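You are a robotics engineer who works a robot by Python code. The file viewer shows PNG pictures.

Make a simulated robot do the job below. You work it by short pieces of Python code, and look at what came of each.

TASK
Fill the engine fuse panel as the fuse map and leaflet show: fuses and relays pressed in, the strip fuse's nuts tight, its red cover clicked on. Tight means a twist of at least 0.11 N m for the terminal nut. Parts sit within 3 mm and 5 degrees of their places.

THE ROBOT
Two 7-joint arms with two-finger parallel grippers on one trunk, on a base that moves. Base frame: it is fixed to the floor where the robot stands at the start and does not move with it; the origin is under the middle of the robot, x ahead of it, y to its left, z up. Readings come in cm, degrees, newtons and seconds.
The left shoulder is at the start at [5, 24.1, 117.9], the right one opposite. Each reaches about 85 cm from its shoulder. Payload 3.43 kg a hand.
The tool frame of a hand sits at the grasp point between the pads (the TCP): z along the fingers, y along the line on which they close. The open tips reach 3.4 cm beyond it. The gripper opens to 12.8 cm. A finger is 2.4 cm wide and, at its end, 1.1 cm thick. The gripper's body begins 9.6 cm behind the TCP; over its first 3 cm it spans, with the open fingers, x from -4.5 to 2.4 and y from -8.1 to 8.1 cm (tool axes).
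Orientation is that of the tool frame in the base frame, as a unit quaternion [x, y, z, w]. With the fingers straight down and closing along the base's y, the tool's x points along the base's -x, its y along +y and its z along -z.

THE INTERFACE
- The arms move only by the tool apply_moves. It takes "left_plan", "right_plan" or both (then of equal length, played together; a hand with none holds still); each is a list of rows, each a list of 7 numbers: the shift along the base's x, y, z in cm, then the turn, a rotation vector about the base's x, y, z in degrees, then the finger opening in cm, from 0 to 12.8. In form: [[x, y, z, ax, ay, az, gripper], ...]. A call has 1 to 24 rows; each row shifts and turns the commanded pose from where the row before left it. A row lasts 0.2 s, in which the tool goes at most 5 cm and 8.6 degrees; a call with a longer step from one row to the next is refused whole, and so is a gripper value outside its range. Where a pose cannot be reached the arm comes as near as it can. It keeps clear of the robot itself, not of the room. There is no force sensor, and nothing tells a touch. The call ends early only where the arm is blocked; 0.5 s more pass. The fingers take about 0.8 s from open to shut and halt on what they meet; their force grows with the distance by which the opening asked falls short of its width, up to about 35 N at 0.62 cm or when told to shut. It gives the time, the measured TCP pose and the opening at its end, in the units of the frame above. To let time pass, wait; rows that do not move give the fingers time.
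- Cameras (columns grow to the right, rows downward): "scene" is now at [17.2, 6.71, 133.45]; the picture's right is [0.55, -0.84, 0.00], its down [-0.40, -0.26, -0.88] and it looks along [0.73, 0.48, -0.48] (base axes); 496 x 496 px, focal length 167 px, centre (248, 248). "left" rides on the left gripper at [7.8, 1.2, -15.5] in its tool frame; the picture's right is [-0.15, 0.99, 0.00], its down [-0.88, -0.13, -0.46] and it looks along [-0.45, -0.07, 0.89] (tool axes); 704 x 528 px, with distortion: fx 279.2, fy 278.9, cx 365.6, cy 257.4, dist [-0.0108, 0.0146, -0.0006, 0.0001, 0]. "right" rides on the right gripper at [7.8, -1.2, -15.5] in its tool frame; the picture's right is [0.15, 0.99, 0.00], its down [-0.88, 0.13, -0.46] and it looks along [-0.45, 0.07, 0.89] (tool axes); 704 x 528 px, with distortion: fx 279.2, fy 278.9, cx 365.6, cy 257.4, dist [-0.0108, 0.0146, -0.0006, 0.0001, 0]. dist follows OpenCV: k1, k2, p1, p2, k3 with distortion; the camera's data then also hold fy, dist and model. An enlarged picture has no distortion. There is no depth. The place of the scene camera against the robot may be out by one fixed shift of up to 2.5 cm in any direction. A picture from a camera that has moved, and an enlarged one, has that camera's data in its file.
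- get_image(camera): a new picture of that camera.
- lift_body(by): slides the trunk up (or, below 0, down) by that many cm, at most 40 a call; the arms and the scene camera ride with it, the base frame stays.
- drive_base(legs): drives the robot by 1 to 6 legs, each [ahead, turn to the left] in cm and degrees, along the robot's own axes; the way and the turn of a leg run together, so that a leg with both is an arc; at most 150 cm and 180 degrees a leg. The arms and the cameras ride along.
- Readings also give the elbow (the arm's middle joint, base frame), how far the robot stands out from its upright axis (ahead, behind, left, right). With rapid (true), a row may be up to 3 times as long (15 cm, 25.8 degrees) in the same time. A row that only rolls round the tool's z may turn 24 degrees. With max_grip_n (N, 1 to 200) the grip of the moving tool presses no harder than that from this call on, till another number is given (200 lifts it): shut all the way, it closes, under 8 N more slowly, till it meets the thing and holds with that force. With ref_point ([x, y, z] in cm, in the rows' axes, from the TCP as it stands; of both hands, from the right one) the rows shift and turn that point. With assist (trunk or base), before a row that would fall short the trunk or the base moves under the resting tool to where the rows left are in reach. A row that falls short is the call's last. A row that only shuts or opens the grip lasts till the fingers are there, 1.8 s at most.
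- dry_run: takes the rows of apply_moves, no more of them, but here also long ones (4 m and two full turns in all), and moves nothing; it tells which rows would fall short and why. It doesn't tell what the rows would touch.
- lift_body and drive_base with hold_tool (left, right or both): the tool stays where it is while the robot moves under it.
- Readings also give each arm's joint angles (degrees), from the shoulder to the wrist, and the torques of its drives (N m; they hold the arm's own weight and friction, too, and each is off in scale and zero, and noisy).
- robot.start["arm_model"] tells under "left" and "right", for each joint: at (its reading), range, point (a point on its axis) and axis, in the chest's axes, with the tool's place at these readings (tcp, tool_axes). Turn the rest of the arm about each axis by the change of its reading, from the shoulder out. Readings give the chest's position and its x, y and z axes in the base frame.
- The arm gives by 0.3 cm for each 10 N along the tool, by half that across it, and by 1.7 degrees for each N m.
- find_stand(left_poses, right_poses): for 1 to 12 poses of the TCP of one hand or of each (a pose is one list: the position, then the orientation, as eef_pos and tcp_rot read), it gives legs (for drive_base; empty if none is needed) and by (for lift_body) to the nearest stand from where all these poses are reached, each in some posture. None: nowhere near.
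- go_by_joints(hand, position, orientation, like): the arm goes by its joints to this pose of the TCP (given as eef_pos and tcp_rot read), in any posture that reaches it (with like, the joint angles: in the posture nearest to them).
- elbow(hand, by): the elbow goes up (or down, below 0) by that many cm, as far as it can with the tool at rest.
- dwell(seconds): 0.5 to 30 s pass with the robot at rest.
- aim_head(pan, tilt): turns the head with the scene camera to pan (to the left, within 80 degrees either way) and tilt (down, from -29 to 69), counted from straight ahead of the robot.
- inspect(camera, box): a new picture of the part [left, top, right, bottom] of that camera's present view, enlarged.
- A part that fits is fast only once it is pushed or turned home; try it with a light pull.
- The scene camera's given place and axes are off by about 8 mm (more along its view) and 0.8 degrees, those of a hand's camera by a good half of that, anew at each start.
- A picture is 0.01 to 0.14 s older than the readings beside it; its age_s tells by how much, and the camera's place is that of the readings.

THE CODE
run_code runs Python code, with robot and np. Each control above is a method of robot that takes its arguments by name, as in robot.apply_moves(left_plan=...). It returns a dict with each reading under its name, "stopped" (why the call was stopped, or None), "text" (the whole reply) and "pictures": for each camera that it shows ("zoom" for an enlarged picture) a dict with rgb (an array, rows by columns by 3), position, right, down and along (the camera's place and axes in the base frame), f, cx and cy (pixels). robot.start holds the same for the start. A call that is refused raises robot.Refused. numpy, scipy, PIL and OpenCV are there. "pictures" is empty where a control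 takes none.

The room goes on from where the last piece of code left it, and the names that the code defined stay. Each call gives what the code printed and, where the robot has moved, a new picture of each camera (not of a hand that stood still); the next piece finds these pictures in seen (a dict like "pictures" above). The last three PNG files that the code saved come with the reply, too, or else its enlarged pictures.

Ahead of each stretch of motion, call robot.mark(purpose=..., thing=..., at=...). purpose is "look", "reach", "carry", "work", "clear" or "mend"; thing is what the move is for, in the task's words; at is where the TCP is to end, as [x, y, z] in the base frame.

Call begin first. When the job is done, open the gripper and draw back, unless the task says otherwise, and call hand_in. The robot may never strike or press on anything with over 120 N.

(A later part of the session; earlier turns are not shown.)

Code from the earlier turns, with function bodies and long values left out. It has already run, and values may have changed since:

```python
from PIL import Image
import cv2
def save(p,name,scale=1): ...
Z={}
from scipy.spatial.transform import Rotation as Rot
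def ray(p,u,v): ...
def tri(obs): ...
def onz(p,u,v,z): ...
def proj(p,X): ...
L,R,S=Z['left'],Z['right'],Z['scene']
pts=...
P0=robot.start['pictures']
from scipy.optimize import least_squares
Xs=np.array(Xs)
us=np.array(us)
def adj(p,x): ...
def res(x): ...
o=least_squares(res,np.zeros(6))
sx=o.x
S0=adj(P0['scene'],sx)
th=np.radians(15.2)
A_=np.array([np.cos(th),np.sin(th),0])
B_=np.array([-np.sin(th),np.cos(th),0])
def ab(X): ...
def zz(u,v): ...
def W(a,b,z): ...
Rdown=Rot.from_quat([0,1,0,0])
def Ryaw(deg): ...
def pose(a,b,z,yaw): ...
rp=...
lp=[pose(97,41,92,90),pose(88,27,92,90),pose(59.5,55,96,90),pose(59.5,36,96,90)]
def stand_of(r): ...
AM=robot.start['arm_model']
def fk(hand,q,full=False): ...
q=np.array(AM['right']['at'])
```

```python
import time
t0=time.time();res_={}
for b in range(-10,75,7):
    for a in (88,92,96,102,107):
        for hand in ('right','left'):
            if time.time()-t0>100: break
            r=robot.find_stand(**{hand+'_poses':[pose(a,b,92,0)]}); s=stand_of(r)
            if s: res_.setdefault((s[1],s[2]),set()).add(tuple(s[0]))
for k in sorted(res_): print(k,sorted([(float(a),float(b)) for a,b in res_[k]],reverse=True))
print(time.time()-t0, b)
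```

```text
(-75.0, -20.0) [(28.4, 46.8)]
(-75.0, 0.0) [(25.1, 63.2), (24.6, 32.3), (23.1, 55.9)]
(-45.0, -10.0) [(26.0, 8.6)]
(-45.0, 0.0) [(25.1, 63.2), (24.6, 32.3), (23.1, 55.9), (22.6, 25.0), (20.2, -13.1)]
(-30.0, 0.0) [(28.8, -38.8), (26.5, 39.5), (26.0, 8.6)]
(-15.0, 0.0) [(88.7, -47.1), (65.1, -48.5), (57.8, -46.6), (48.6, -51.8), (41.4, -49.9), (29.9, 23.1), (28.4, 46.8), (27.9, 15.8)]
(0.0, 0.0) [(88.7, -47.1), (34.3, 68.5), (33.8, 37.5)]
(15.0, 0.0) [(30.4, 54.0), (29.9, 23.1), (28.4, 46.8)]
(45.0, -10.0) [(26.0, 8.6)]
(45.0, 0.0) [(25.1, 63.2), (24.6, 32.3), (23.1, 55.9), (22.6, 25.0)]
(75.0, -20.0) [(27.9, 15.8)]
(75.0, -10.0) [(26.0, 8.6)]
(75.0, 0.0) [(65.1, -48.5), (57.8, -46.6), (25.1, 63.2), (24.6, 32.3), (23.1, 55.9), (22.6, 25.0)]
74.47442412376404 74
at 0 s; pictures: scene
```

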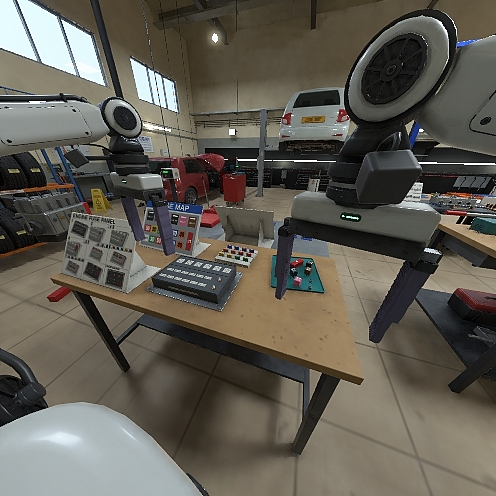

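```python
RNG=np.array(AM['right']['range'])
def ik(Xc,Rc,q0,hand='right',it=60,qref=None):
    q=np.array(q0,float)
    for _ in range(it):
        X,Rt,P,Ax=fk(hand,q,True)
        e=np.r_[Xc-X,20*Rot.from_matrix(Rc@Rt.T).as_rotvec()]
        if np.linalg.norm(e)<0.01: break
        J=np.vstack([np.cross(Ax,X-P).T,20*Ax.T])
        dq=J.T@np.linalg.solve(J@J.T+1.0*np.eye(6),e)
        dq=np.degrees(dq);dq*=min(1,15/np.abs(dq).max())
        q=np.clip(q+dq,RNG[:,0],RNG[:,1])
    return q,np.linalg.norm(e)
def inchest(a,b,z,yaw,a0,b0,phi,lift=0):
    d=Rot.from_euler('z',-phi,degrees=True).apply([a-a0,b-b0,z-117.86-lift])
    return d,Ryaw(yaw-phi).as_matrix()
rng=np.random.default_rng(0)
tests={'studF':(59.5,30.8,96.5,90),'studF2':(59.5,30.8,96.5,180),'r1':(72,56,97,90),'f6':(59.9,36,96,90),'blue':(97,41,93,90),'nut':(77,-5,91,45),'blk':(94,-5,92,45),'mid':(85,10,105,45)}
for (a0,b0,phi) in [(24.5,24,45),(24,14,60),(24.3,9,70)]:
    print(a0,b0,phi,'S',a0+5*np.cos(np.radians(phi))+24.1*np.sin(np.radians(phi)),b0+5*np.sin(np.radians(phi))-24.1*np.cos(np.radians(phi)))
    for k,v in tests.items():
        Xc,Rc=inchest(*v,a0,b0,phi);best=None
        for t in range(12):
            q0=np.array(AM['right']['at'])+rng.normal(0,35,7)*(t>0)
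            q,e=ik(Xc,Rc,np.clip(q0,RNG[:,0],RNG[:,1]))
            if e<0.02:
                m=np.minimum(q-RNG[:,0],RNG[:,1]-q).min()
                if best is None or m>best[0]:best=(round(m),np.round(q),np.round(fk('right',q,True)[2][3]))
        print('  ',k,np.round(Xc),best)
```

```text
24.5 24 45 S 45.07680733252853 10.49426047933694
   studF [ 30. -20. -21.] (5, array([ 88.,  58., -82., 139.,  94., -95.,  37.]), array([ 23., -49.,  -0.]))
   studF2 [ 30. -20. -21.] (5, array([  79.,   56.,  -72.,  139.,   92., -100.,  -53.]), array([ 23., -49.,  -3.]))
   r1 [ 56. -11. -21.] (34, array([ 105.,   17., -111.,   67.,  109.,  -81.,    2.]), array([ 34., -31.,   7.]))
   f6 [ 34. -17. -22.] (14, array([ 118.,   44., -117.,  130.,  102.,  -73.,   34.]), array([ 26., -44.,  10.]))
   blue [ 63. -39. -25.] (25, array([ 90.,  28., -94.,  27.,  94., -88., -46.]), array([ 33., -37.,  -0.]))
   nut [ 17. -58. -27.] (20, array([ 76., 127., -91., 116.,  92., -76., -11.]), array([-12., -50.,   4.]))
   blk [ 29. -70. -26.] (38, array([ 37., 101., -55.,  73., 104., -77., -26.]), array([  3., -55.,   4.]))
   mid [ 33. -53. -13.] (10, array([  56.,   96.,  -40.,  102.,   97., -105.,    9.]), array([  4., -55.,   2.]))
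24 14 60 S 47.37121223120497 6.280127018922187
   studF [ 32. -22. -21.] (10, array([ 89.,  61., -84., 134.,  93., -94.,  43.]), array([ 22., -50.,  -0.]))
   studF2 [ 32. -22. -21.] (10, array([ 80.,  60., -74., 134.,  92., -99., -47.]), array([ 22., -50.,  -2.]))
   r1 [ 60. -21. -21.] (32, array([ 102.,   23., -111.,   57.,  108.,  -83.,    1.]), array([ 34., -34.,   6.]))
   f6 [ 37. -20. -22.] (20, array([ 94.,  53., -91., 124.,  93., -90.,  41.]), array([ 25., -48.,   1.]))
   blue [ 60. -50. -25.] (21, array([ 91.,  36., -99.,  23.,  98., -87., -43.]), array([ 31., -41.,  -0.]))
   nut [ 10. -55. -27.] (6, array([ 90., 141., -97., 125.,  86., -84.,  -2.]), array([-18., -45.,  -0.]))
   blk [ 19. -70. -26.] (32, array([ 79., 115., -89.,  84.,  96., -81., -16.]), array([ -6., -53.,   2.]))
   mid [ 27. -55. -13.] (8, array([  84.,  106.,  -65.,  108.,   98., -107.,   18.]), array([ -2., -54.,   2.]))
24.3 9 70 S 48.65669287756874 5.455777649780922
   studF [ 33. -26. -21.] (10, array([ 97.,  68., -93., 134.,  95., -91.,  46.]), array([ 18., -52.,   2.]))
   studF2 [ 33. -26. -21.] (10, array([ 134.,   61., -134.,  134.,  102.,  -74.,  -47.]), array([ 18., -51.,  10.]))
   r1 [ 60. -29. -21.] (27, array([ 106.,   29., -120.,   56.,  114.,  -81.,    1.]), array([ 32., -38.,   7.]))
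   f6 [ 38. -24. -22.] (21, array([ 90.,  60., -86., 123.,  92., -93.,  43.]), array([ 22., -50.,   0.]))
   blue [ 55. -57. -25.] (28, array([  93.,   48., -103.,   30.,  101.,  -86.,  -39.]), array([ 27., -46.,   1.]))
   nut [  5. -54. -27.] None
   blk [ 11. -70. -26.] (21, array([ 85., 126., -93.,  88.,  93., -83., -13.]), array([-12., -50.,   1.]))
   mid [ 22. -57. -13.] (19, array([ 49., 128., -52., 110., 114., -85.,  15.]), array([ -7., -50.,  13.]))
at 0 s; pictures: none, as the robot has not moved
```

```python
def arc(st,d,t):
    a,b,h=st;c=d if abs(t)<1e-6 else d*np.sin(np.radians(t)/2)/(np.radians(t)/2)
    return (a+c*np.cos(np.radians(h+t/2)),b+c*np.sin(np.radians(h+t/2)),h+t)
st0=(0,0,-15.2)
o=least_squares(lambda x:np.array(arc(arc(st0,x[0],35),x[1],38.2))[:2]-[24.0,15.0],[5,24]);print(o.x)
legs=[[float(o.x[0]),35.0],[float(o.x[1]),38.2]]
robot.mark(purpose='reach',thing='strip fuse',at=[float(v) for v in W(85,8,105)])
r=robot.drive_base(legs=legs);print(r['text'])
x,y,h=r['robot x, y, heading'];print(ab(np.array([x,y,0])),h-15.2)
r=robot.aim_head(pan=-45,tilt=50);print(r['text'])
```

```text
[ 5.788 23.964]
clock: 4.2
left_eef_pos: [-18.04, 67.25, 117.93]
left_tcp_rot: [-0.598, 0.801, 0.0, 0.0]
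left_width: 12.81
left_joint angles: [8.1, 121.6, 6.1, 93.3, 122.8, -101.5, 6.2]
left_joint torques: [4.72, 10.32, 6.09, -2.95, -0.05, -0.01, 0.02]
left_elbow: [-27.42, 39.64, 134.33]
right_eef_pos: [23.0, 58.01, 117.16]
right_tcp_rot: [-0.598, 0.801, 0.0, 0.0]
right_width: 12.79
right_joint angles: [116.1, -1.3, -77.6, 78.0, 114.0, -105.7, 85.6]
right_joint torques: [11.32, 2.02, 4.11, -2.44, -0.03, -0.2, -0.02]
right_elbow: [49.09, 45.79, 132.06]
trunk travel left (down, up): [-35.0, 5.1]
robot x, y, heading: [19.2, 20.61, 73.4]
stands out: [41.1, 28.0, 57.1, 29.3]
chest position: [19.16, 20.85, 117.8]
chest axes: [[0.2846, 0.9586, -0.0001], [-0.9586, 0.2846, -0.0001], [-0.0001, 0.0001, 1.0]]
head pan, tilt: [33.4, 28.5]
[23.932 14.855  0.   ] 58.2
clock: 6.1
left_eef_pos: [-18.03, 67.26, 117.94]
left_tcp_rot: [-0.598, 0.801, 0.0, 0.0]
left_width: 12.81
left_joint angles: [8.1, 121.6, 6.1, 93.3, 122.8, -101.5, 6.2]
left_joint torques: [4.81, 10.2, 6.08, -3.1, -0.02, -0.02, -0.02]
left_elbow: [-27.42, 39.64, 134.33]
right_eef_pos: [23.0, 58.03, 117.16]
right_tcp_rot: [-0.598, 0.801, 0.0, 0.0]
right_width: 12.79
right_joint angles: [116.1, -1.3, -77.6, 78.0, 114.0, -105.7, 85.6]
right_joint torques: [11.62, 2.86, 4.4, -2.41, 0.05, -0.08, -0.02]
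right_elbow: [49.16, 45.91, 131.81]
trunk travel left (down, up): [-35.0, 5.1]
robot x, y, heading: [19.22, 20.64, 73.4]
stands out: [41.1, 28.0, 57.1, 29.3]
chest position: [19.18, 20.87, 117.81]
chest axes: [[0.2844, 0.9587, 0.0], [-0.9587, 0.2844, 0.0], [0.0, 0.0, 1.0]]
head pan, tilt: [-44.9, 49.9]
at 6 s; pictures: scene, right, left
```

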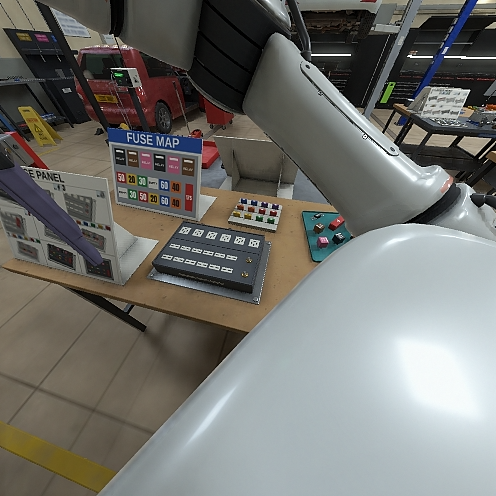

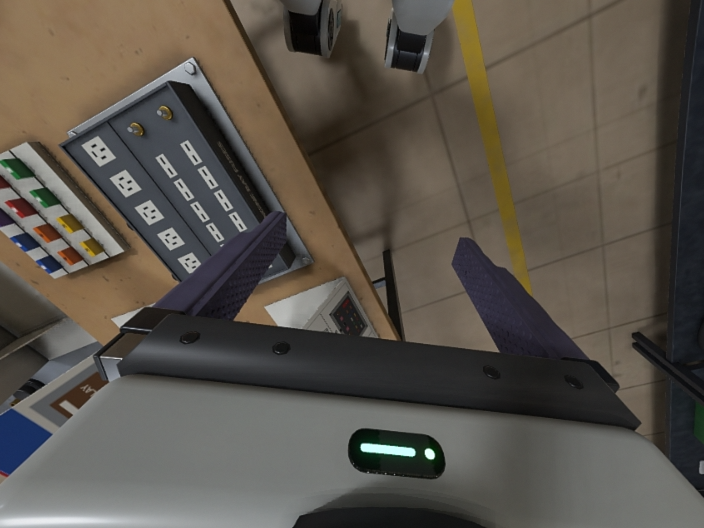

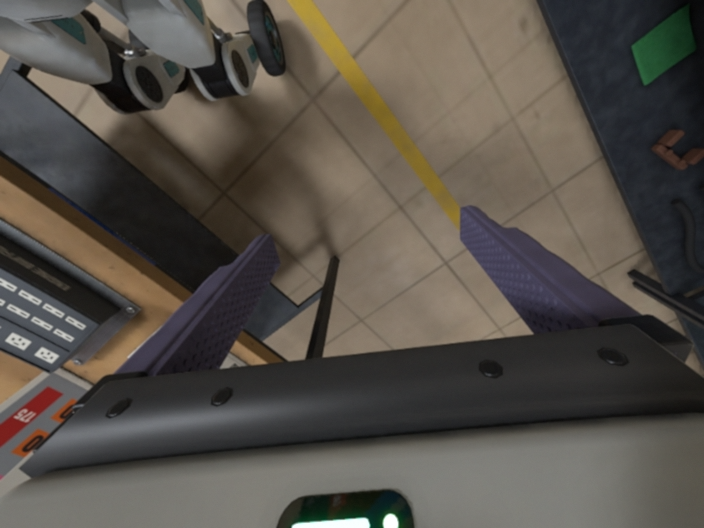

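```python
cur=r
def zoom(c,box,name=None,scale=1):
    r=robot.inspect(camera=c,box=[int(round(v)) for v in box]);p=r['pictures']['zoom']
    if name: save(p,name,scale)
    return p
print({k:(v if k!='rgb' else v.shape) for k,v in seen['scene'].items()})
zm=zoom('scene',[105,125,205,225],'z0.png',2)
zt=zoom('scene',[295,195,365,265],'z1.png',2)
zr=zoom('scene',[215,180,295,260],'z2.png',2)
```

```text
{'position': array([ 29.98,  32.32, 129.26]), 'right': array([ 0.479, -0.878,  0.   ]), 'down': array([-0.671, -0.366, -0.644]), 'along': array([ 0.566,  0.308, -0.765]), 'f': 167.1, 'cx': 248.0, 'cy': 248.0, 'age_s': 0.09, 'rgb': (496, 496, 3)}
at 6 s; pictures: z0.png, z1.png, z2.png
```

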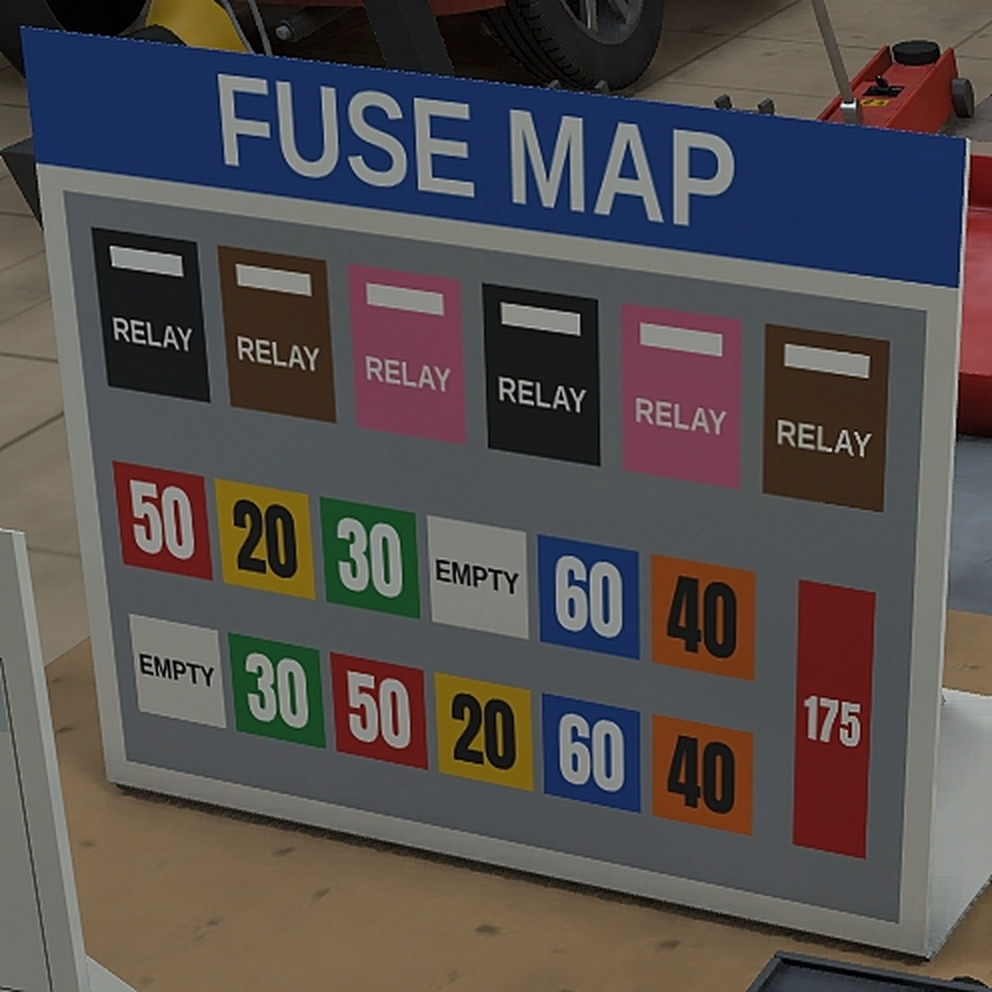

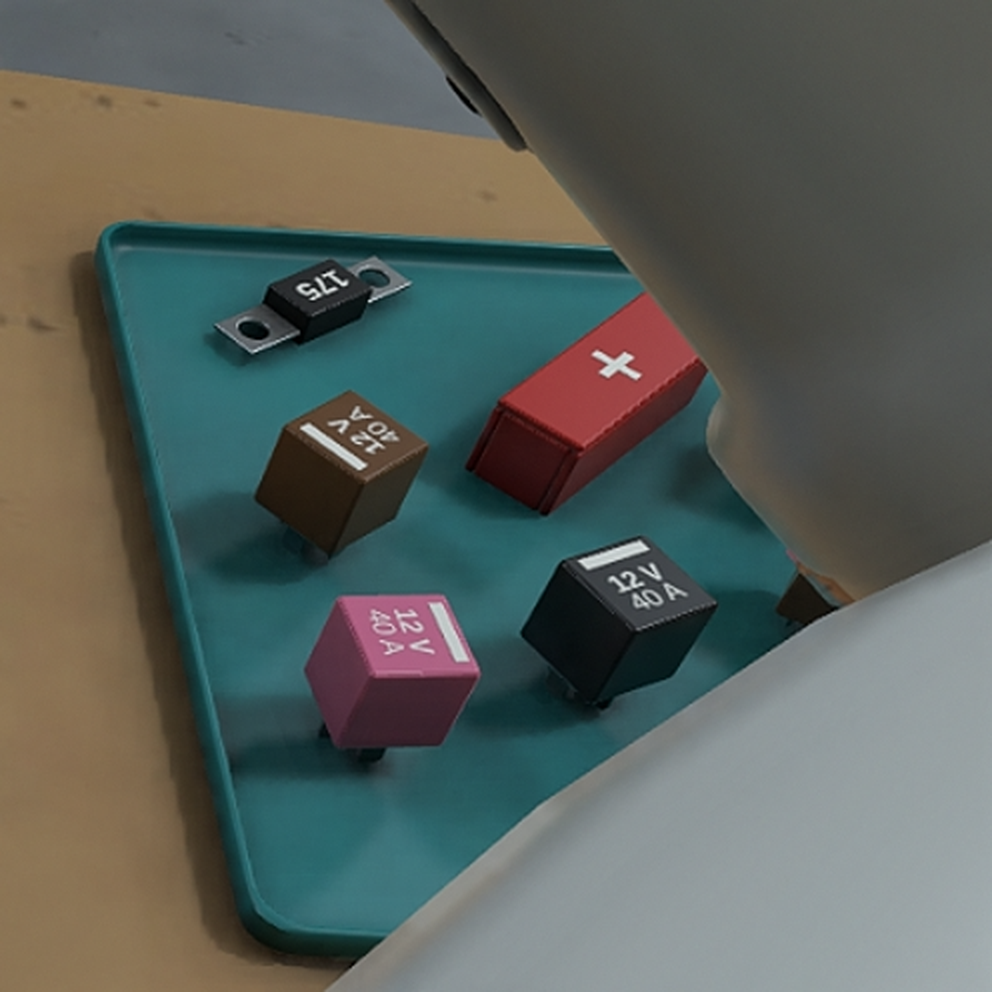

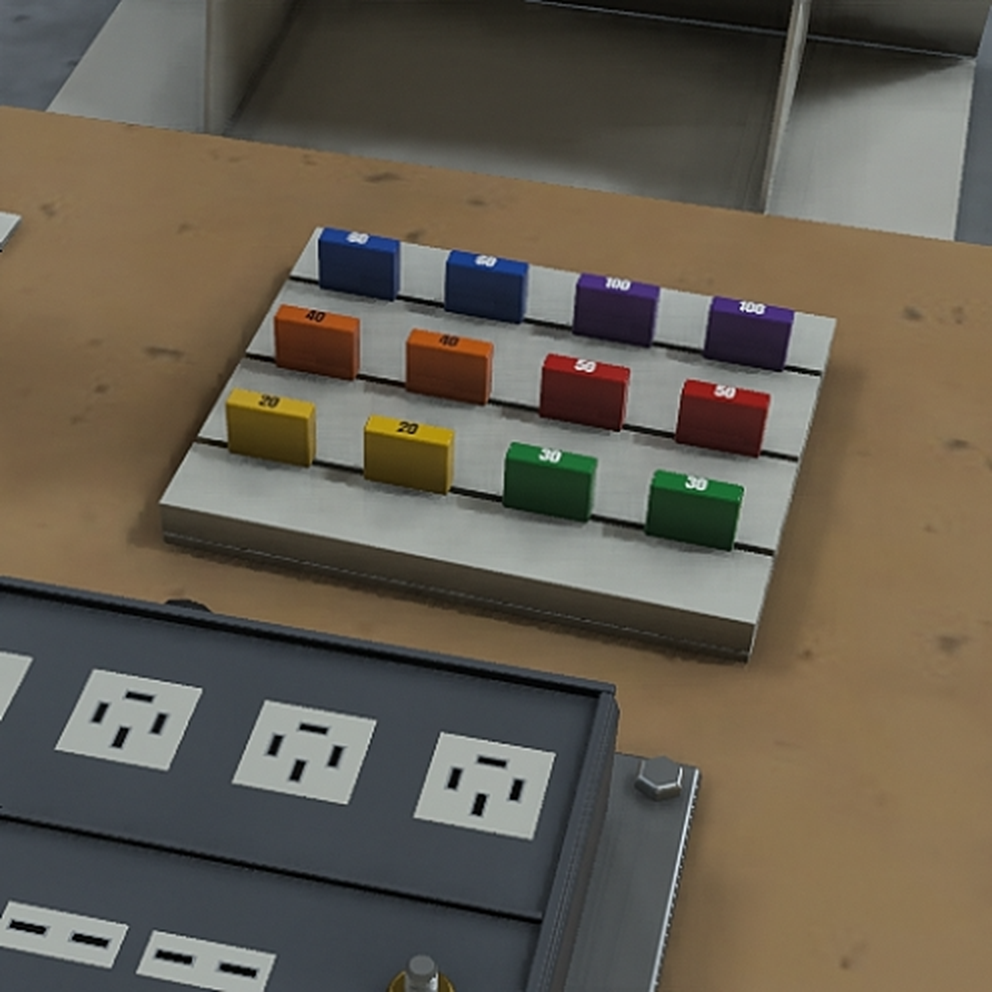

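```python
import pickle
def hires(c,box,zf=6.0):
    """stitch enlarged tiles into one pinhole picture"""
    Wd,Ht=(496,496) if c=='scene' else (704,528)
    tw,th_=Wd/zf,Ht/zf
    l,t,r_,b=box;l=max(l,0);t=max(t,0);r_=min(r_,Wd);b=min(b,Ht)
    nx=max(1,int(np.ceil((r_-l-tw)/(tw*0.92)))+1);ny=max(1,int(np.ceil((b-t-th_)/(th_*0.92)))+1)
    xs=np.linspace(l,r_-tw,nx) if nx>1 else [np.clip((l+r_-tw)/2,0,Wd-tw)]
    ys=np.linspace(t,b-th_,ny) if ny>1 else [np.clip((t+b-th_)/2,0,Ht-th_)]
    tiles=[zoom(c,[x,y,x+tw,y+th_]) for y in ys for x in xs]
    f=float(np.median([p['f'] for p in tiles]))
    x0=min(-p['cx']/p['f'] for p in tiles);x1=max((p['rgb'].shape[1]-p['cx'])/p['f'] for p in tiles)
    y0=min(-p['cy']/p['f'] for p in tiles);y1=max((p['rgb'].shape[0]-p['cy'])/p['f'] for p in tiles)
    w,h=int((x1-x0)*f),int((y1-y0)*f);cx,cy=-x0*f-0.5,-y0*f-0.5
    acc=np.zeros((h,w,3),np.float32);wt=np.zeros((h,w),np.float32)
    for p in tiles:
        s=f/p['f'];M=np.array([[s,0,cx-(p['cx']-0.5)*s],[0,s,cy-(p['cy']-0.5)*s]])
        hh,ww=p['rgb'].shape[:2]
        m=np.minimum.outer(np.minimum(np.arange(hh)+.1,hh-np.arange(hh)-.9),np.minimum(np.arange(ww)+.1,ww-np.arange(ww)-.9)).astype(np.float32)
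        m=cv2.warpAffine(m,M,(w,h));acc+=cv2.warpAffine(p['rgb'].astype(np.float32),M,(w,h),flags=cv2.INTER_CUBIC,borderMode=cv2.BORDER_REPLICATE)*m[...,None];wt+=m
    q={k:np.array(tiles[0][k],float) for k in('position','right','down','along')}
    q.update(f=f,cx=cx,cy=cy,rgb=np.clip(acc/np.maximum(wt,1e-6)[...,None],0,255).astype(np.uint8))
    q['tcp']=np.array(cur['right_eef_pos']);q['rot']=np.array(cur['right_tcp_rot']);q['width']=cur['right_width']
    return q
def ortho(p,a0,a1,b0,b1,z,res=0.02):
    """picture laid on the plane z; up is +a, left is +b"""
    aa=np.arange(a1,a0,-res);bb=np.arange(b1,b0,-res)
    G=aa[:,None,None]*A_+bb[None,:,None]*B_+np.array([0,0,z])
    uv=proj(p,G.reshape(-1,3)).reshape(len(aa),len(bb),2).astype(np.float32)
    return cv2.remap(p['rgb'],uv[...,0],uv[...,1],cv2.INTER_CUBIC)
t0=time.time()
V={}
V['v0']=hires('right',[0,60,310,300],4.0);print(time.time()-t0,V['v0']['rgb'].shape)
save(V['v0'],'z0.png')
Image.fromarray(ortho(V['v0'],52,80,24,62,91.6,0.03)).save('z1.png')
# scene camera against the panel
S1=adj(zr,np.zeros(6))
for k,(u,v) in {'r6':(485,785),'r5':(304,751),'r4':(129,719)}.items(): print(k,ab(onz(zr,u/2,v/2,91.7)))
for k,(u,v) in {'h1':(252,328),'h2':(372,275)}.items(): print(k,ab(onz(zt,u/2,v/2,87.6)))
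print(ab(np.array([60.022,53.251,91.79])))
```

```text
8.713728666305542 (953, 1220, 3)
r6 [70.43  29.302 91.7  ]
r5 [70.494 33.874 91.7  ]
r4 [70.53  38.412 91.7  ]
h1 [91.91  10.746 87.6  ]
h2 [95.011  7.486 87.6  ]
[71.884 35.651 91.79 ]
at 6 s; pictures: z0.png, z1.png
```

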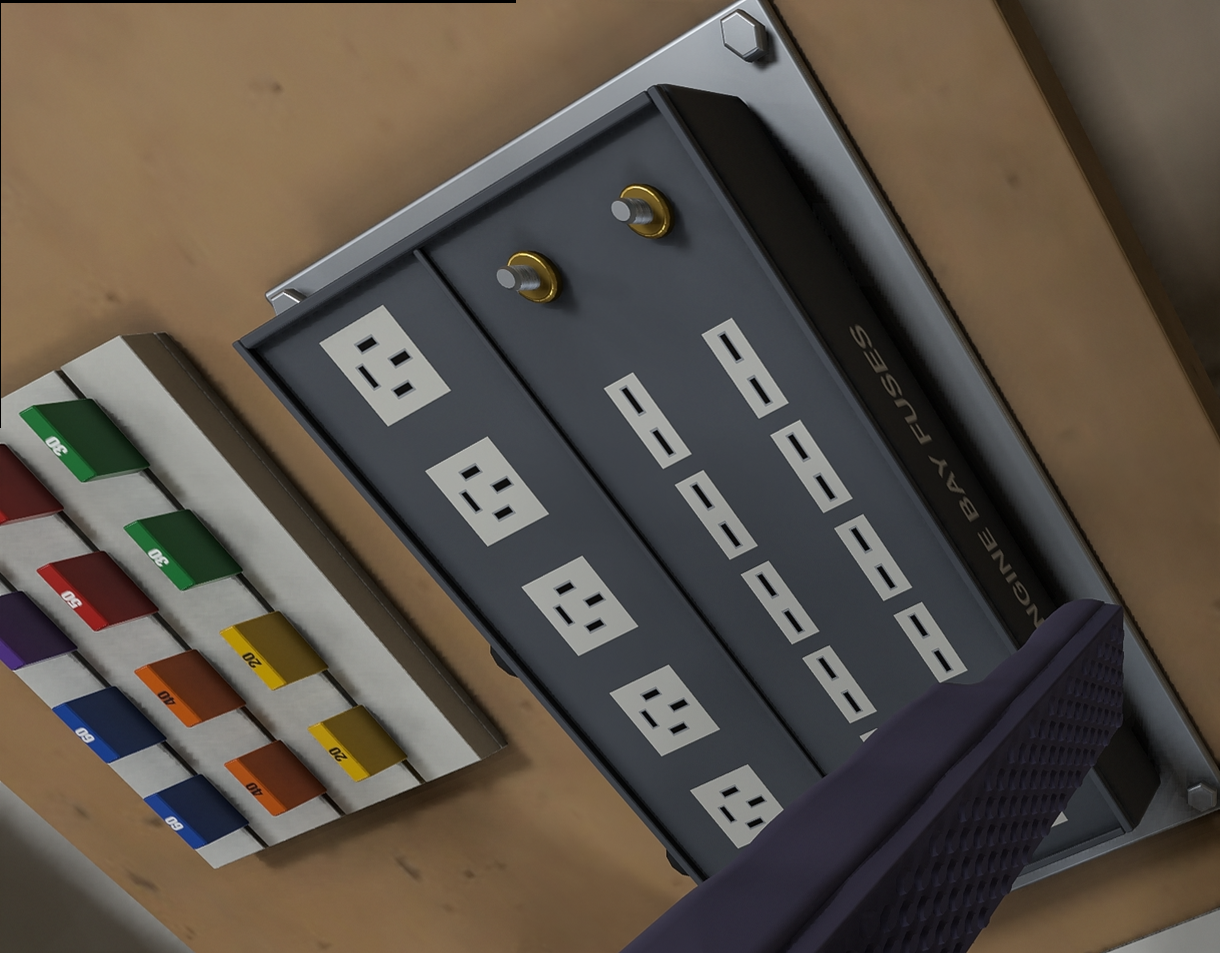

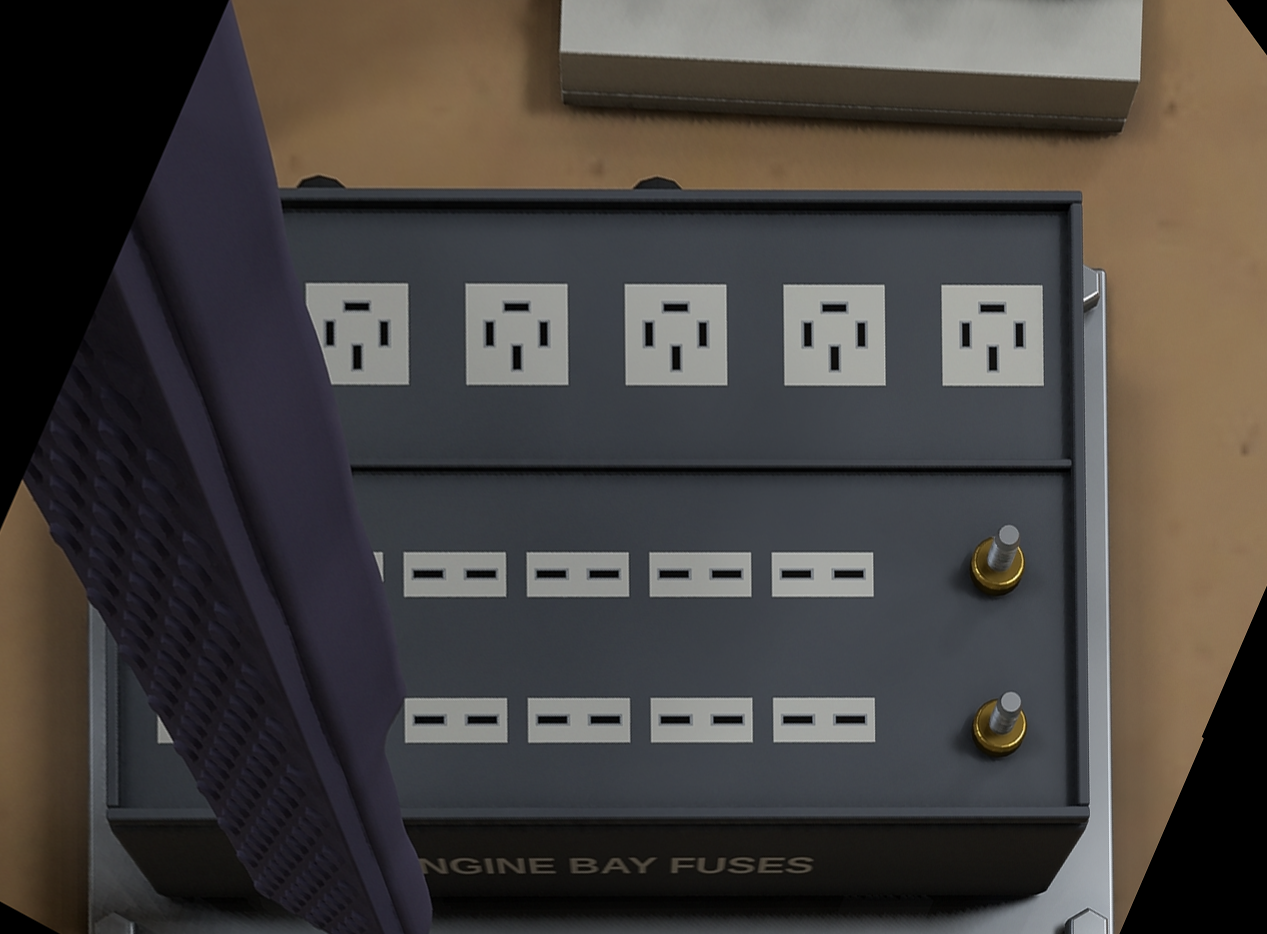

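```python
CMD={'p':np.array(cur['right_eef_pos'],float),'R':Rot.from_quat(cur['right_tcp_rot']),'g':12.8}
def yaw_of(Rr):
    x=Rr.apply([1,0,0]);return (np.degrees(np.arctan2(-x[1],-x[0]))-15.2+180)%360-180
def tilt_of(Rr):
    z=Rr.apply([0,0,1]);return np.degrees([z@A_,z@B_])
def mkrows(wps,vmax=4.0,wmax=8.0,ease=True,start=None):
    """wps: list of dict(p=world pos,yaw=deg (unwrapped change by dyaw) or R, g, v). returns rows"""
    st=start or CMD
    p,Rr,g=st['p'].copy(),st['R'],st['g'];rows=[]
    for w in wps:
        p1=np.array(w.get('p',p),float);g1=w.get('g',g)
        if 'dyaw' in w:
            rv=np.array([0,0,w['dyaw']],float)
        else:
            rv=np.degrees((w.get('R',Rr)*Rr.inv()).as_rotvec())
        d=p1-p
        n=w.get('n') or max(1,int(np.ceil(max(np.linalg.norm(d)/w.get('v',vmax),np.linalg.norm(rv)/w.get('w',wmax))-1e-9)))
        for i in range(n):
            gi=g+(g1-g)*(i+1)/n if w.get('gramp') else g1
            rows.append([*map(float,d/n),*map(float,rv/n),float(gi)])
        p=p1;Rr=Rot.from_rotvec(np.radians(rv))*Rr;g=g1
    return rows
LOG=[]
def status(r,tag=''):
    global cur
    cur=r;P=np.array(r['right_eef_pos']);Rm=Rot.from_quat(r['right_tcp_rot'])
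    e=P-CMD['p'];er=np.degrees((Rm*CMD['R'].inv()).as_rotvec())
    LOG.append((tag,r['clock'],P,Rm,CMD['p'].copy(),CMD['R'],r['right_joint angles'],r['right_joint torques']))
    print(f"{tag} t={r['clock']} abz={ab(P)} yaw={yaw_of(Rm):.2f} tilt={tilt_of(Rm)} w={r['right_width']} err={ab(e)} rerr={ab(er)} stop={r['stopped']}")
    print('    q',r['right_joint angles'],'tau',r['right_joint torques'],'elbow',ab(np.array(r['right_elbow'])),'chest z',r['chest position'][2])
def play(rows,tag='',**kw):
    for i in range(0,len(rows),24):
        ch=rows[i:i+24]
        r=robot.apply_moves(right_plan=ch,**kw)
        for w in ch:
            CMD['p']=CMD['p']+np.array(w[:3]);CMD['R']=Rot.from_rotvec(np.radians(w[3:6]))*CMD['R'];CMD['g']=w[6]
        status(r,tag)
        if r['stopped']:
            print(r['text']);raise RuntimeError('stopped')
    return r
def dry(rows):
    r=robot.dry_run(right_plan=rows);print('dry:',r['text']);return r
def mark(purpose,thing,p): robot.mark(purpose=purpose,thing=thing,at=[round(float(v),1) for v in p])
def RY(psi): return Ryaw(15.2+psi)
rows=mkrows([dict(p=W(63,34,108),R=RY(92),g=6.0)],vmax=3.5)
rows2=mkrows([dict(p=W(63,34,108),R=RY(92),g=6.0),dict(p=W(95,10.5,100),R=RY(134),g=4.0)],vmax=3.5)
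print(len(rows2));dry(rows2)
```

```text
22
dry: every row is in reach
at 6 s; pictures: scene
```

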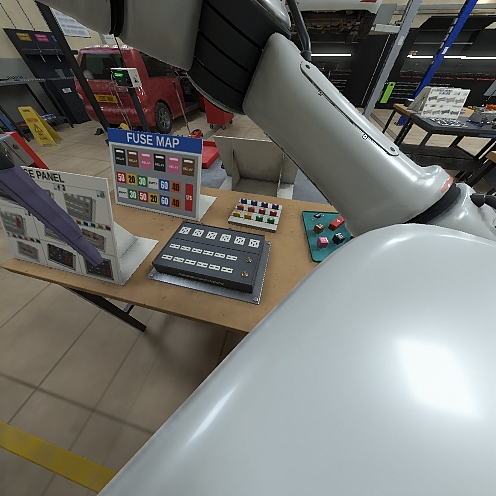

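```python
mark('reach','strip fuse',W(95,10.5,92))
play(mkrows([dict(p=W(65.5,38,107),R=RY(95),g=12.8)],vmax=3.5),'over panel')
V['v1']=hires('right',[200,40,520,340],5.0)
save(V['v1'],'z0.png')
Image.fromarray(ortho(V['v1'],52,80,24,62,91.6,0.03)).save('z1.png')
```

```text
over panel t=8.6 abz=[ 65.412  37.771 106.99 ] yaw=95.32 tilt=[-0.309  0.189] w=12.79 err=[-0.088 -0.229 -0.01 ] rerr=[0.19  0.308 0.323] stop=None
    q [104.0, 52.5, -83.8, 110.1, 104.4, -102.9, 22.8] tau [11.03, -1.87, 4.75, -1.45, -0.1, -0.18, 0.07] elbow [ 77.542  11.211 123.13 ] chest z 118.01
at 9 s; pictures: scene, right, z0.png, z1.png
```

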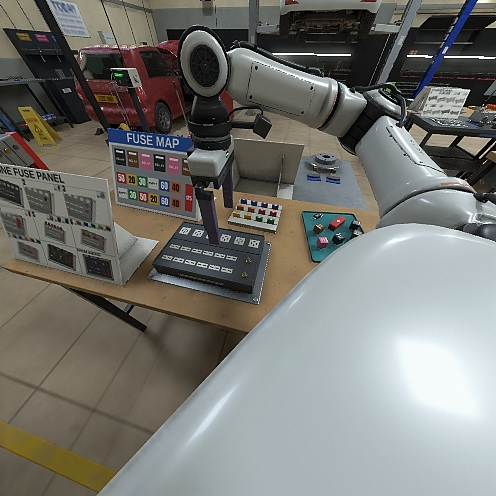

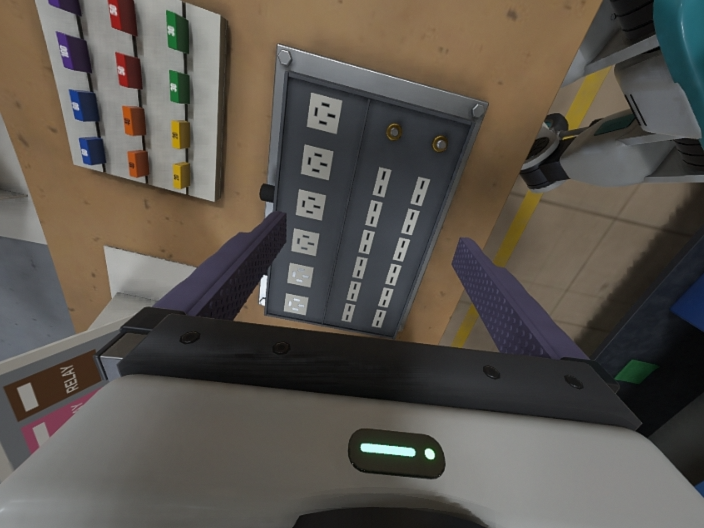

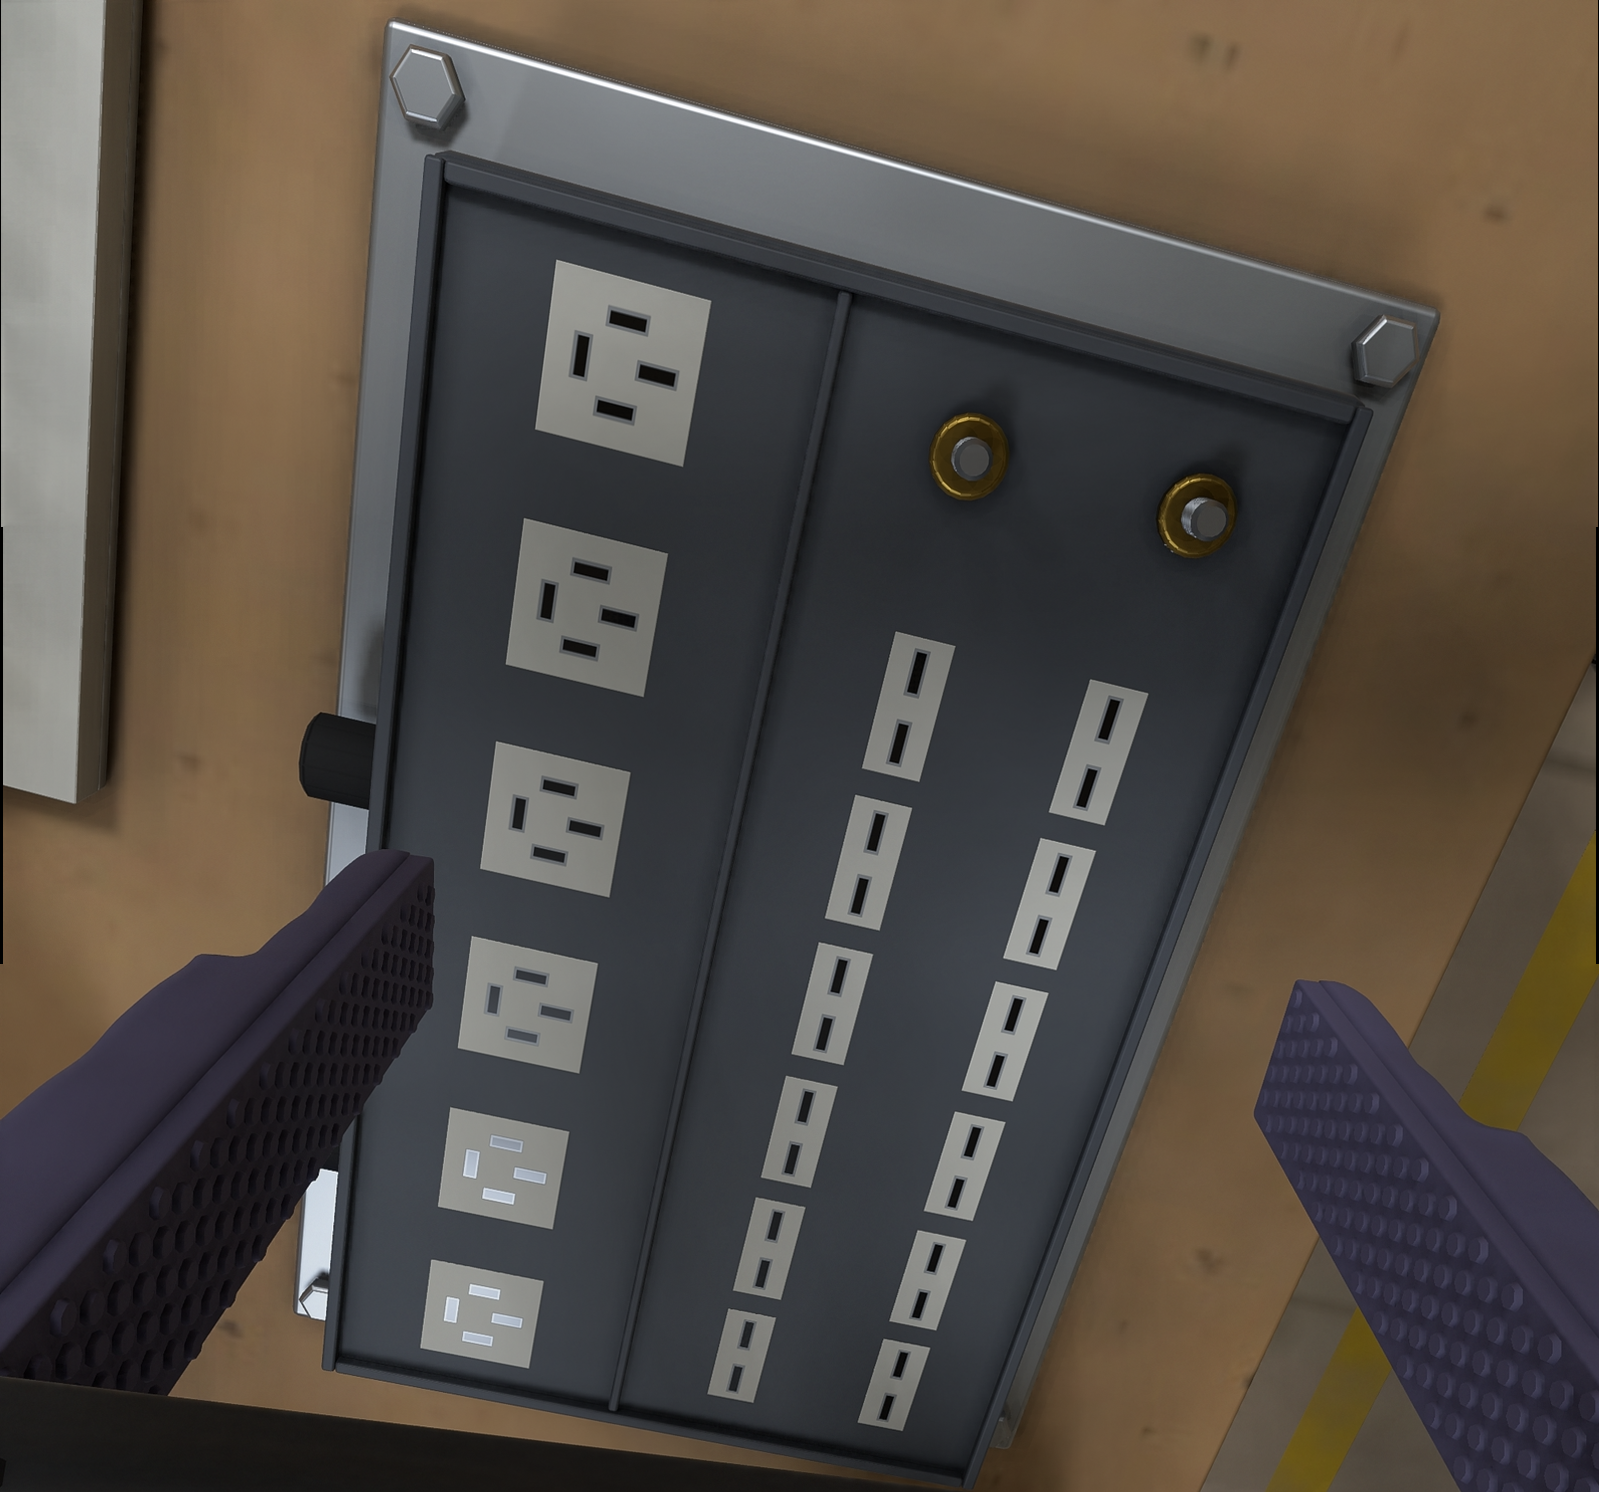

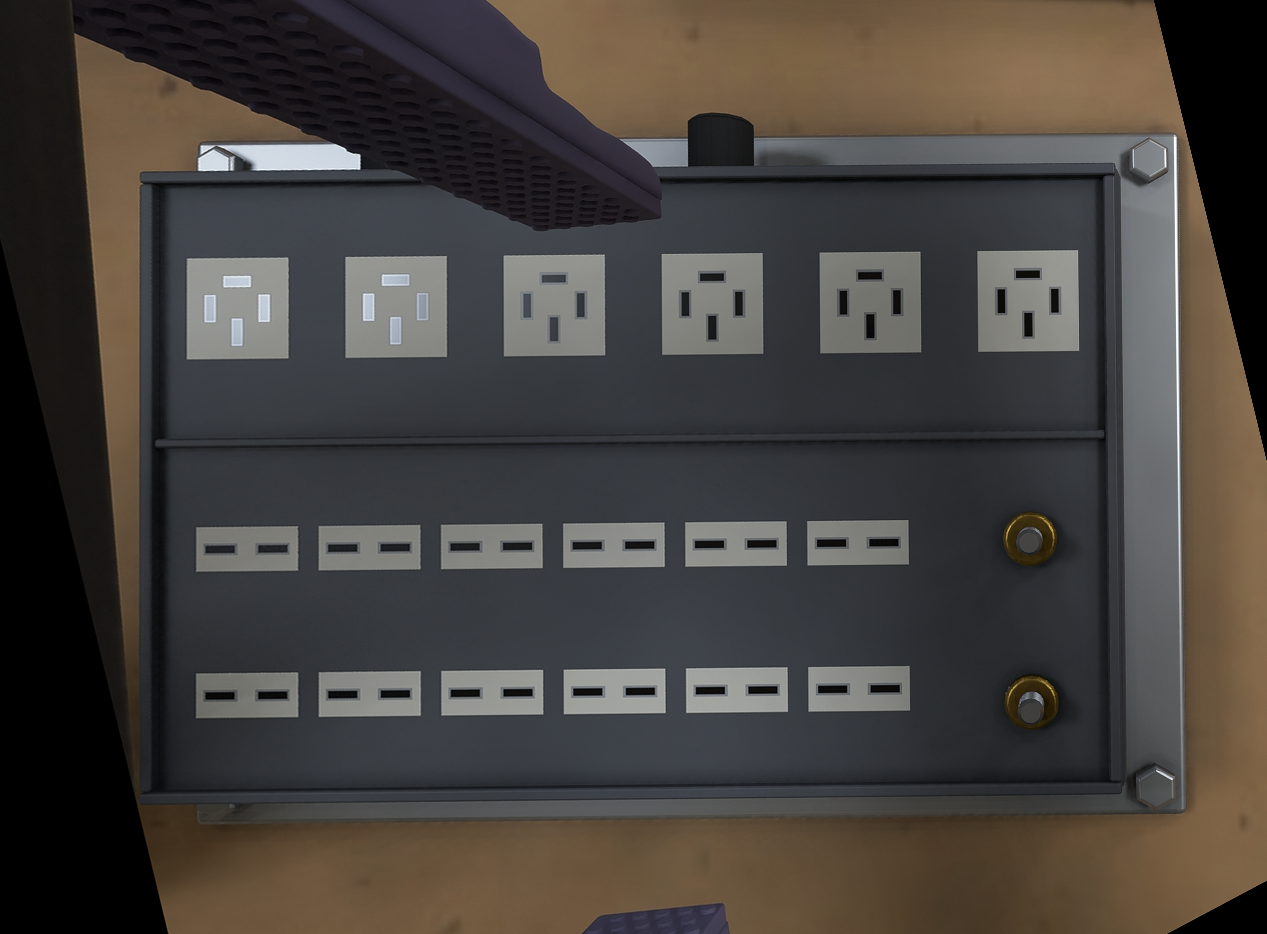

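```python
from scipy import ndimage as ndi
# nominal camera in the tool frame, from a picture
def cam_in_tool(p):
    Rt=Rot.from_quat(p['rot']).as_matrix()
    return Rt.T@(p['position']-p['tcp']),Rt.T@np.stack([p['right'],p['down'],p['along']],1)
Z['right']['tcp']=np.array(robot.start['right_eef_pos']);Z['right']['rot']=np.array(robot.start['right_tcp_rot'])
vs=dict(Z['right']);vs['cx']-=0.5;vs['cy']-=0.5;V['vs']=vs
for k in V: print(k,*cam_in_tool(V[k]))
def edge_fit(g,c,hw,hh,res,ang=0.0,span=0.16,sgn=1):
    """bright rectangle in ortho g (rows,cols); c=(col,row); returns centre, sizes, angle, quality"""
    lines=[];q=[]
    ca,sa=np.cos(ang),np.sin(ang);ex=np.array([ca,sa]);ey=np.array([-sa,ca])
    for n,t,dn,dt in((ex,ey,hw,hh),(-ex,ey,hw,hh),(ey,ex,hh,hw),(-ey,ex,hh,hw)):
        s=np.linspace(-0.8*dt,0.8*dt,25)/res;u=np.arange(-span/res,span/res+.01,0.25)
        Pp=c+n*(dn/res+u[None,:,None])+t*s[:,None,None]
        I=ndi.map_coordinates(g,[Pp[...,1],Pp[...,0]],order=1)
        G=ndi.gaussian_filter1d(-sgn*np.gradient(I,axis=1),3,axis=1)
        G=np.clip(G-0.4*G.max(1,keepdims=True),0,None);e=(G*u).sum(1)/np.maximum(G.sum(1),1e-9)
        k=np.polyfit(s,e,1);q.append(np.std(e-np.polyval(k,s))*res);lines.append((k[1]+dn/res,k[0]))
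    cc=c+ex*(lines[0][0]-lines[1][0])/2+ey*(lines[2][0]-lines[3][0])/2
    return cc,(lines[0][0]+lines[1][0])*res/2,(lines[2][0]+lines[3][0])*res/2,max(q)
NAMES=[f'{r}{i}' for r in 'rmf' for i in range(1,7)]
LAY=dict(rp=4.75,fp=3.67,ra=7.25,fa=-4.38,rb=-5.1)
def local(n,l):
    i=6-int(n[1])
    return np.array([l['ra'],l['rb']+i*l['rp']]) if n[0]=='r' else np.array([0 if n[0]=='m' else l['fa'],i*l['fp']])
PAN=np.array([63.8,36.25,91.6,0.4])
def sock(n,pan=None,l=None):
    pan=PAN if pan is None else pan;x=local(n,l or LAY) if isinstance(n,str) else np.array(n)
    c,s=np.cos(np.radians(pan[3])),np.sin(np.radians(pan[3]))
    return W(pan[0]+c*x[0]-s*x[1],pan[1]+s*x[0]+c*x[1],pan[2])
def find_labels(p,pc=None,tol=1.7,show=None):
    pc=pc or p;res=0.02;a0,a1,b0,b1=55,77,26,61;z=PAN[2]
    O=ortho(pc,a0,a1,b0,b1,z,res);g=O.astype(np.float32).min(2)
    out={}
    m=ndi.binary_fill_holes(g>(np.percentile(g[g>5],35)+np.percentile(g[g>5],96))/2*0.95)
    m=ndi.binary_opening(m,iterations=3);lab,n=ndi.label(m)
    for i,sl in enumerate(ndi.find_objects(lab)):
        mm=lab[sl]==i+1;ar=mm.sum()*res*res;h,w=mm.shape[0]*res,mm.shape[1]*res
        kind='r' if(2.85<h<3.35 and 2.85<w<3.35 and ar>8.6) else 'f' if(1.2<h<1.6 and 2.85<w<3.35 and ar>3.7) else None
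        if not kind: continue
        cy,cx=ndi.center_of_mass(mm);c=np.array([cx+sl[1].start,cy+sl[0].start]);hw,hh=1.53,(1.53 if kind=='r' else 0.67)
        for _ in range(2): c,hw,hh,qq=edge_fit(g,c,hw,hh,res)
        X=W(a1-c[1]*res,b1-c[0]*res,z)
        nm=min([k for k in NAMES if (k[0]=='r')==(kind=='r')],key=lambda k:np.linalg.norm(sock(k)-X))
        if np.linalg.norm(sock(nm)-X)<tol and qq<0.015 and abs(hw-1.53)<0.05 and abs(hh-(1.53 if kind=='r' else .67))<0.05: out[nm]=proj(pc,X)[0]
    if show: Image.fromarray(O).save(show)
    return out
OBS={k:find_labels(V[k]) for k in V}
for k in OBS: print(k,list(OBS[k]))
def corr(p,c,n=None):
    """apply hand-eye correction c (tool frame) and pose noise n (world)"""
    Rt=Rot.from_quat(p['rot']).as_matrix();Rc=Rot.from_rotvec(np.radians(Rt@c[3:6])).as_matrix()
    pos=p['position']+Rt@c[:3];q=dict(p)
    if n is not None:
        Rn=Rot.from_rotvec(np.radians(n[3:])).as_matrix();pos=p['tcp']+n[:3]+Rn@(pos-p['tcp']);Rc=Rn@Rc
    q['position']=pos
    for k in('right','down','along'): q[k]=Rc@p[k]
    return q
LK=['rp','fp','ra','fa','rb']
def bundle(keys,sp=0.03,sr=0.06,extra=None,verbose=True):
    global CAL,PAN,LAY,NOI
    def f(x):
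        c=x[:6];pan=x[6:10];l=dict(zip(LK,x[10:15]));out=[c[:3]/0.4,c[3:]/0.5]
        for j,k in enumerate(keys):
            n=x[15+6*j:21+6*j];out+=[n[:3]/sp,n[3:]/sr];q=corr(V[k],c,n)
            if OBS[k]: out.append(((proj(q,np.array([sock(m,pan,l) for m in OBS[k]]))-np.array(list(OBS[k].values())))/(0.0004*V[k]['f'])).ravel())
        if extra: out.append(extra(c))
        return np.concatenate(out)
    o=least_squares(f,np.r_[CAL,PAN,[LAY[k] for k in LK],np.zeros(6*len(keys))])
    sd=np.sqrt(np.diag(np.linalg.inv(o.jac.T@o.jac)));x=o.x
    CAL=x[:6];PAN=x[6:10];LAY=dict(zip(LK,x[10:15]));NOI={k:x[15+6*j:21+6*j] for j,k in enumerate(keys)}
    if verbose:
        print('chi2',2*o.cost,'n',len(o.fun));print('CAL',CAL,'+-',sd[:6]);print('PAN',PAN,'+-',sd[6:10]);print({k:round(float(v),3) for k,v in LAY.items()},sd[10:15])
        for k in keys[-8:]: print('  ',k,len(OBS[k]),NOI[k])
CAL=np.zeros(6)
bundle(['vs','v0','v1'])
V['v1r']=hires('right',[20,0,240,215],4.0)
save(V['v1r'],'z0.png')
```

```text
v0 [  7.97   -1.226 -15.61 ] [[ 0.146 -0.881 -0.451]
 [ 0.989  0.13   0.066]
 [-0.    -0.456  0.89 ]]
v1 [  7.629  -0.92  -15.464] [[ 0.146 -0.881 -0.45 ]
 [ 0.989  0.131  0.065]
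 [ 0.002 -0.454  0.891]]
vs [  7.788  -1.226 -15.56 ] [[ 0.148 -0.88  -0.452]
 [ 0.989  0.133  0.066]
 [ 0.002 -0.457  0.89 ]]
v0 ['r3', 'r4', 'r5', 'r6', 'm3', 'm4', 'm5', 'm6', 'f4', 'f5', 'f6', 'f3']
v1 ['r6', 'r5', 'r4', 'r3', 'r2', 'r1', 'm6', 'm5', 'm4', 'm3', 'm2', 'm1', 'f6', 'f5', 'f4', 'f3', 'f2', 'f1']
vs []
chi2 7.341060041529706 n 84
CAL [ 0.391 -0.165 -0.003  0.7    0.271  0.326] +- [0.318 0.313 0.4   0.085 0.083 0.326]
PAN [64.224 36.085 90.151  0.191] +- [0.28  0.29  0.449 0.329]
{'rp': 4.963, 'fp': 3.823, 'ra': 7.541, 'fa': -4.566, 'rb': -5.407} [0.03  0.022 0.046 0.027 0.034]
   vs 0 [-0. -0.  0. -0.  0.  0.]
   v0 12 [-0.004 -0.002 -0.011 -0.03   0.003  0.036]
   v1 18 [ 0.004  0.002  0.011  0.028  0.007 -0.041]
at 9 s; pictures: z0.png
```

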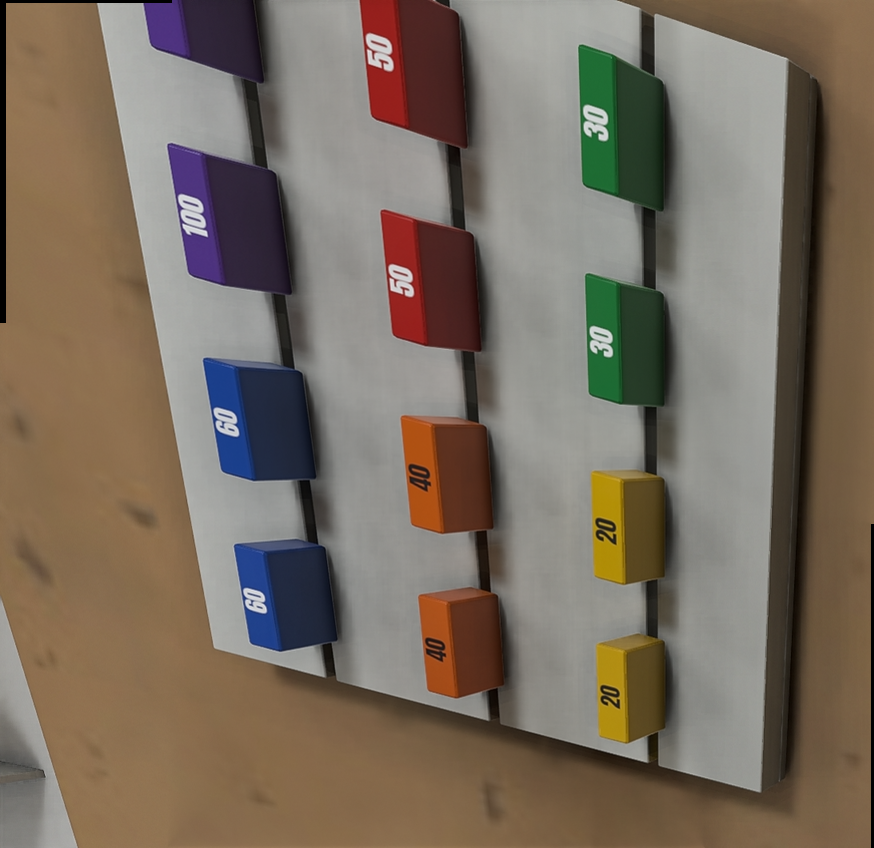

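```python
r=robot.get_image(camera='right');print(r['text']);print(r.keys())
print(r['pictures']['right']['position'],V['v1']['position'],V['v1r']['position'],seen['right']['position'])
print(cur['pictures'].keys())
r=robot.dry_run(right_plan=[[0,0,0,0,0,0,12.8]]);print(r)
```

```text
taken
dict_keys(['stopped', 'text', 'taken', 'pictures'])
[ 56.85  46.75 122.42] [ 56.85  46.75 122.42] [ 56.85  46.75 122.42] [ 56.85  46.75 122.42]
dict_keys([])
{'stopped': None, 'text': 'every row is in reach', 'every row is in reach': '', 'pictures': {}}
at 9 s; pictures: scene
```

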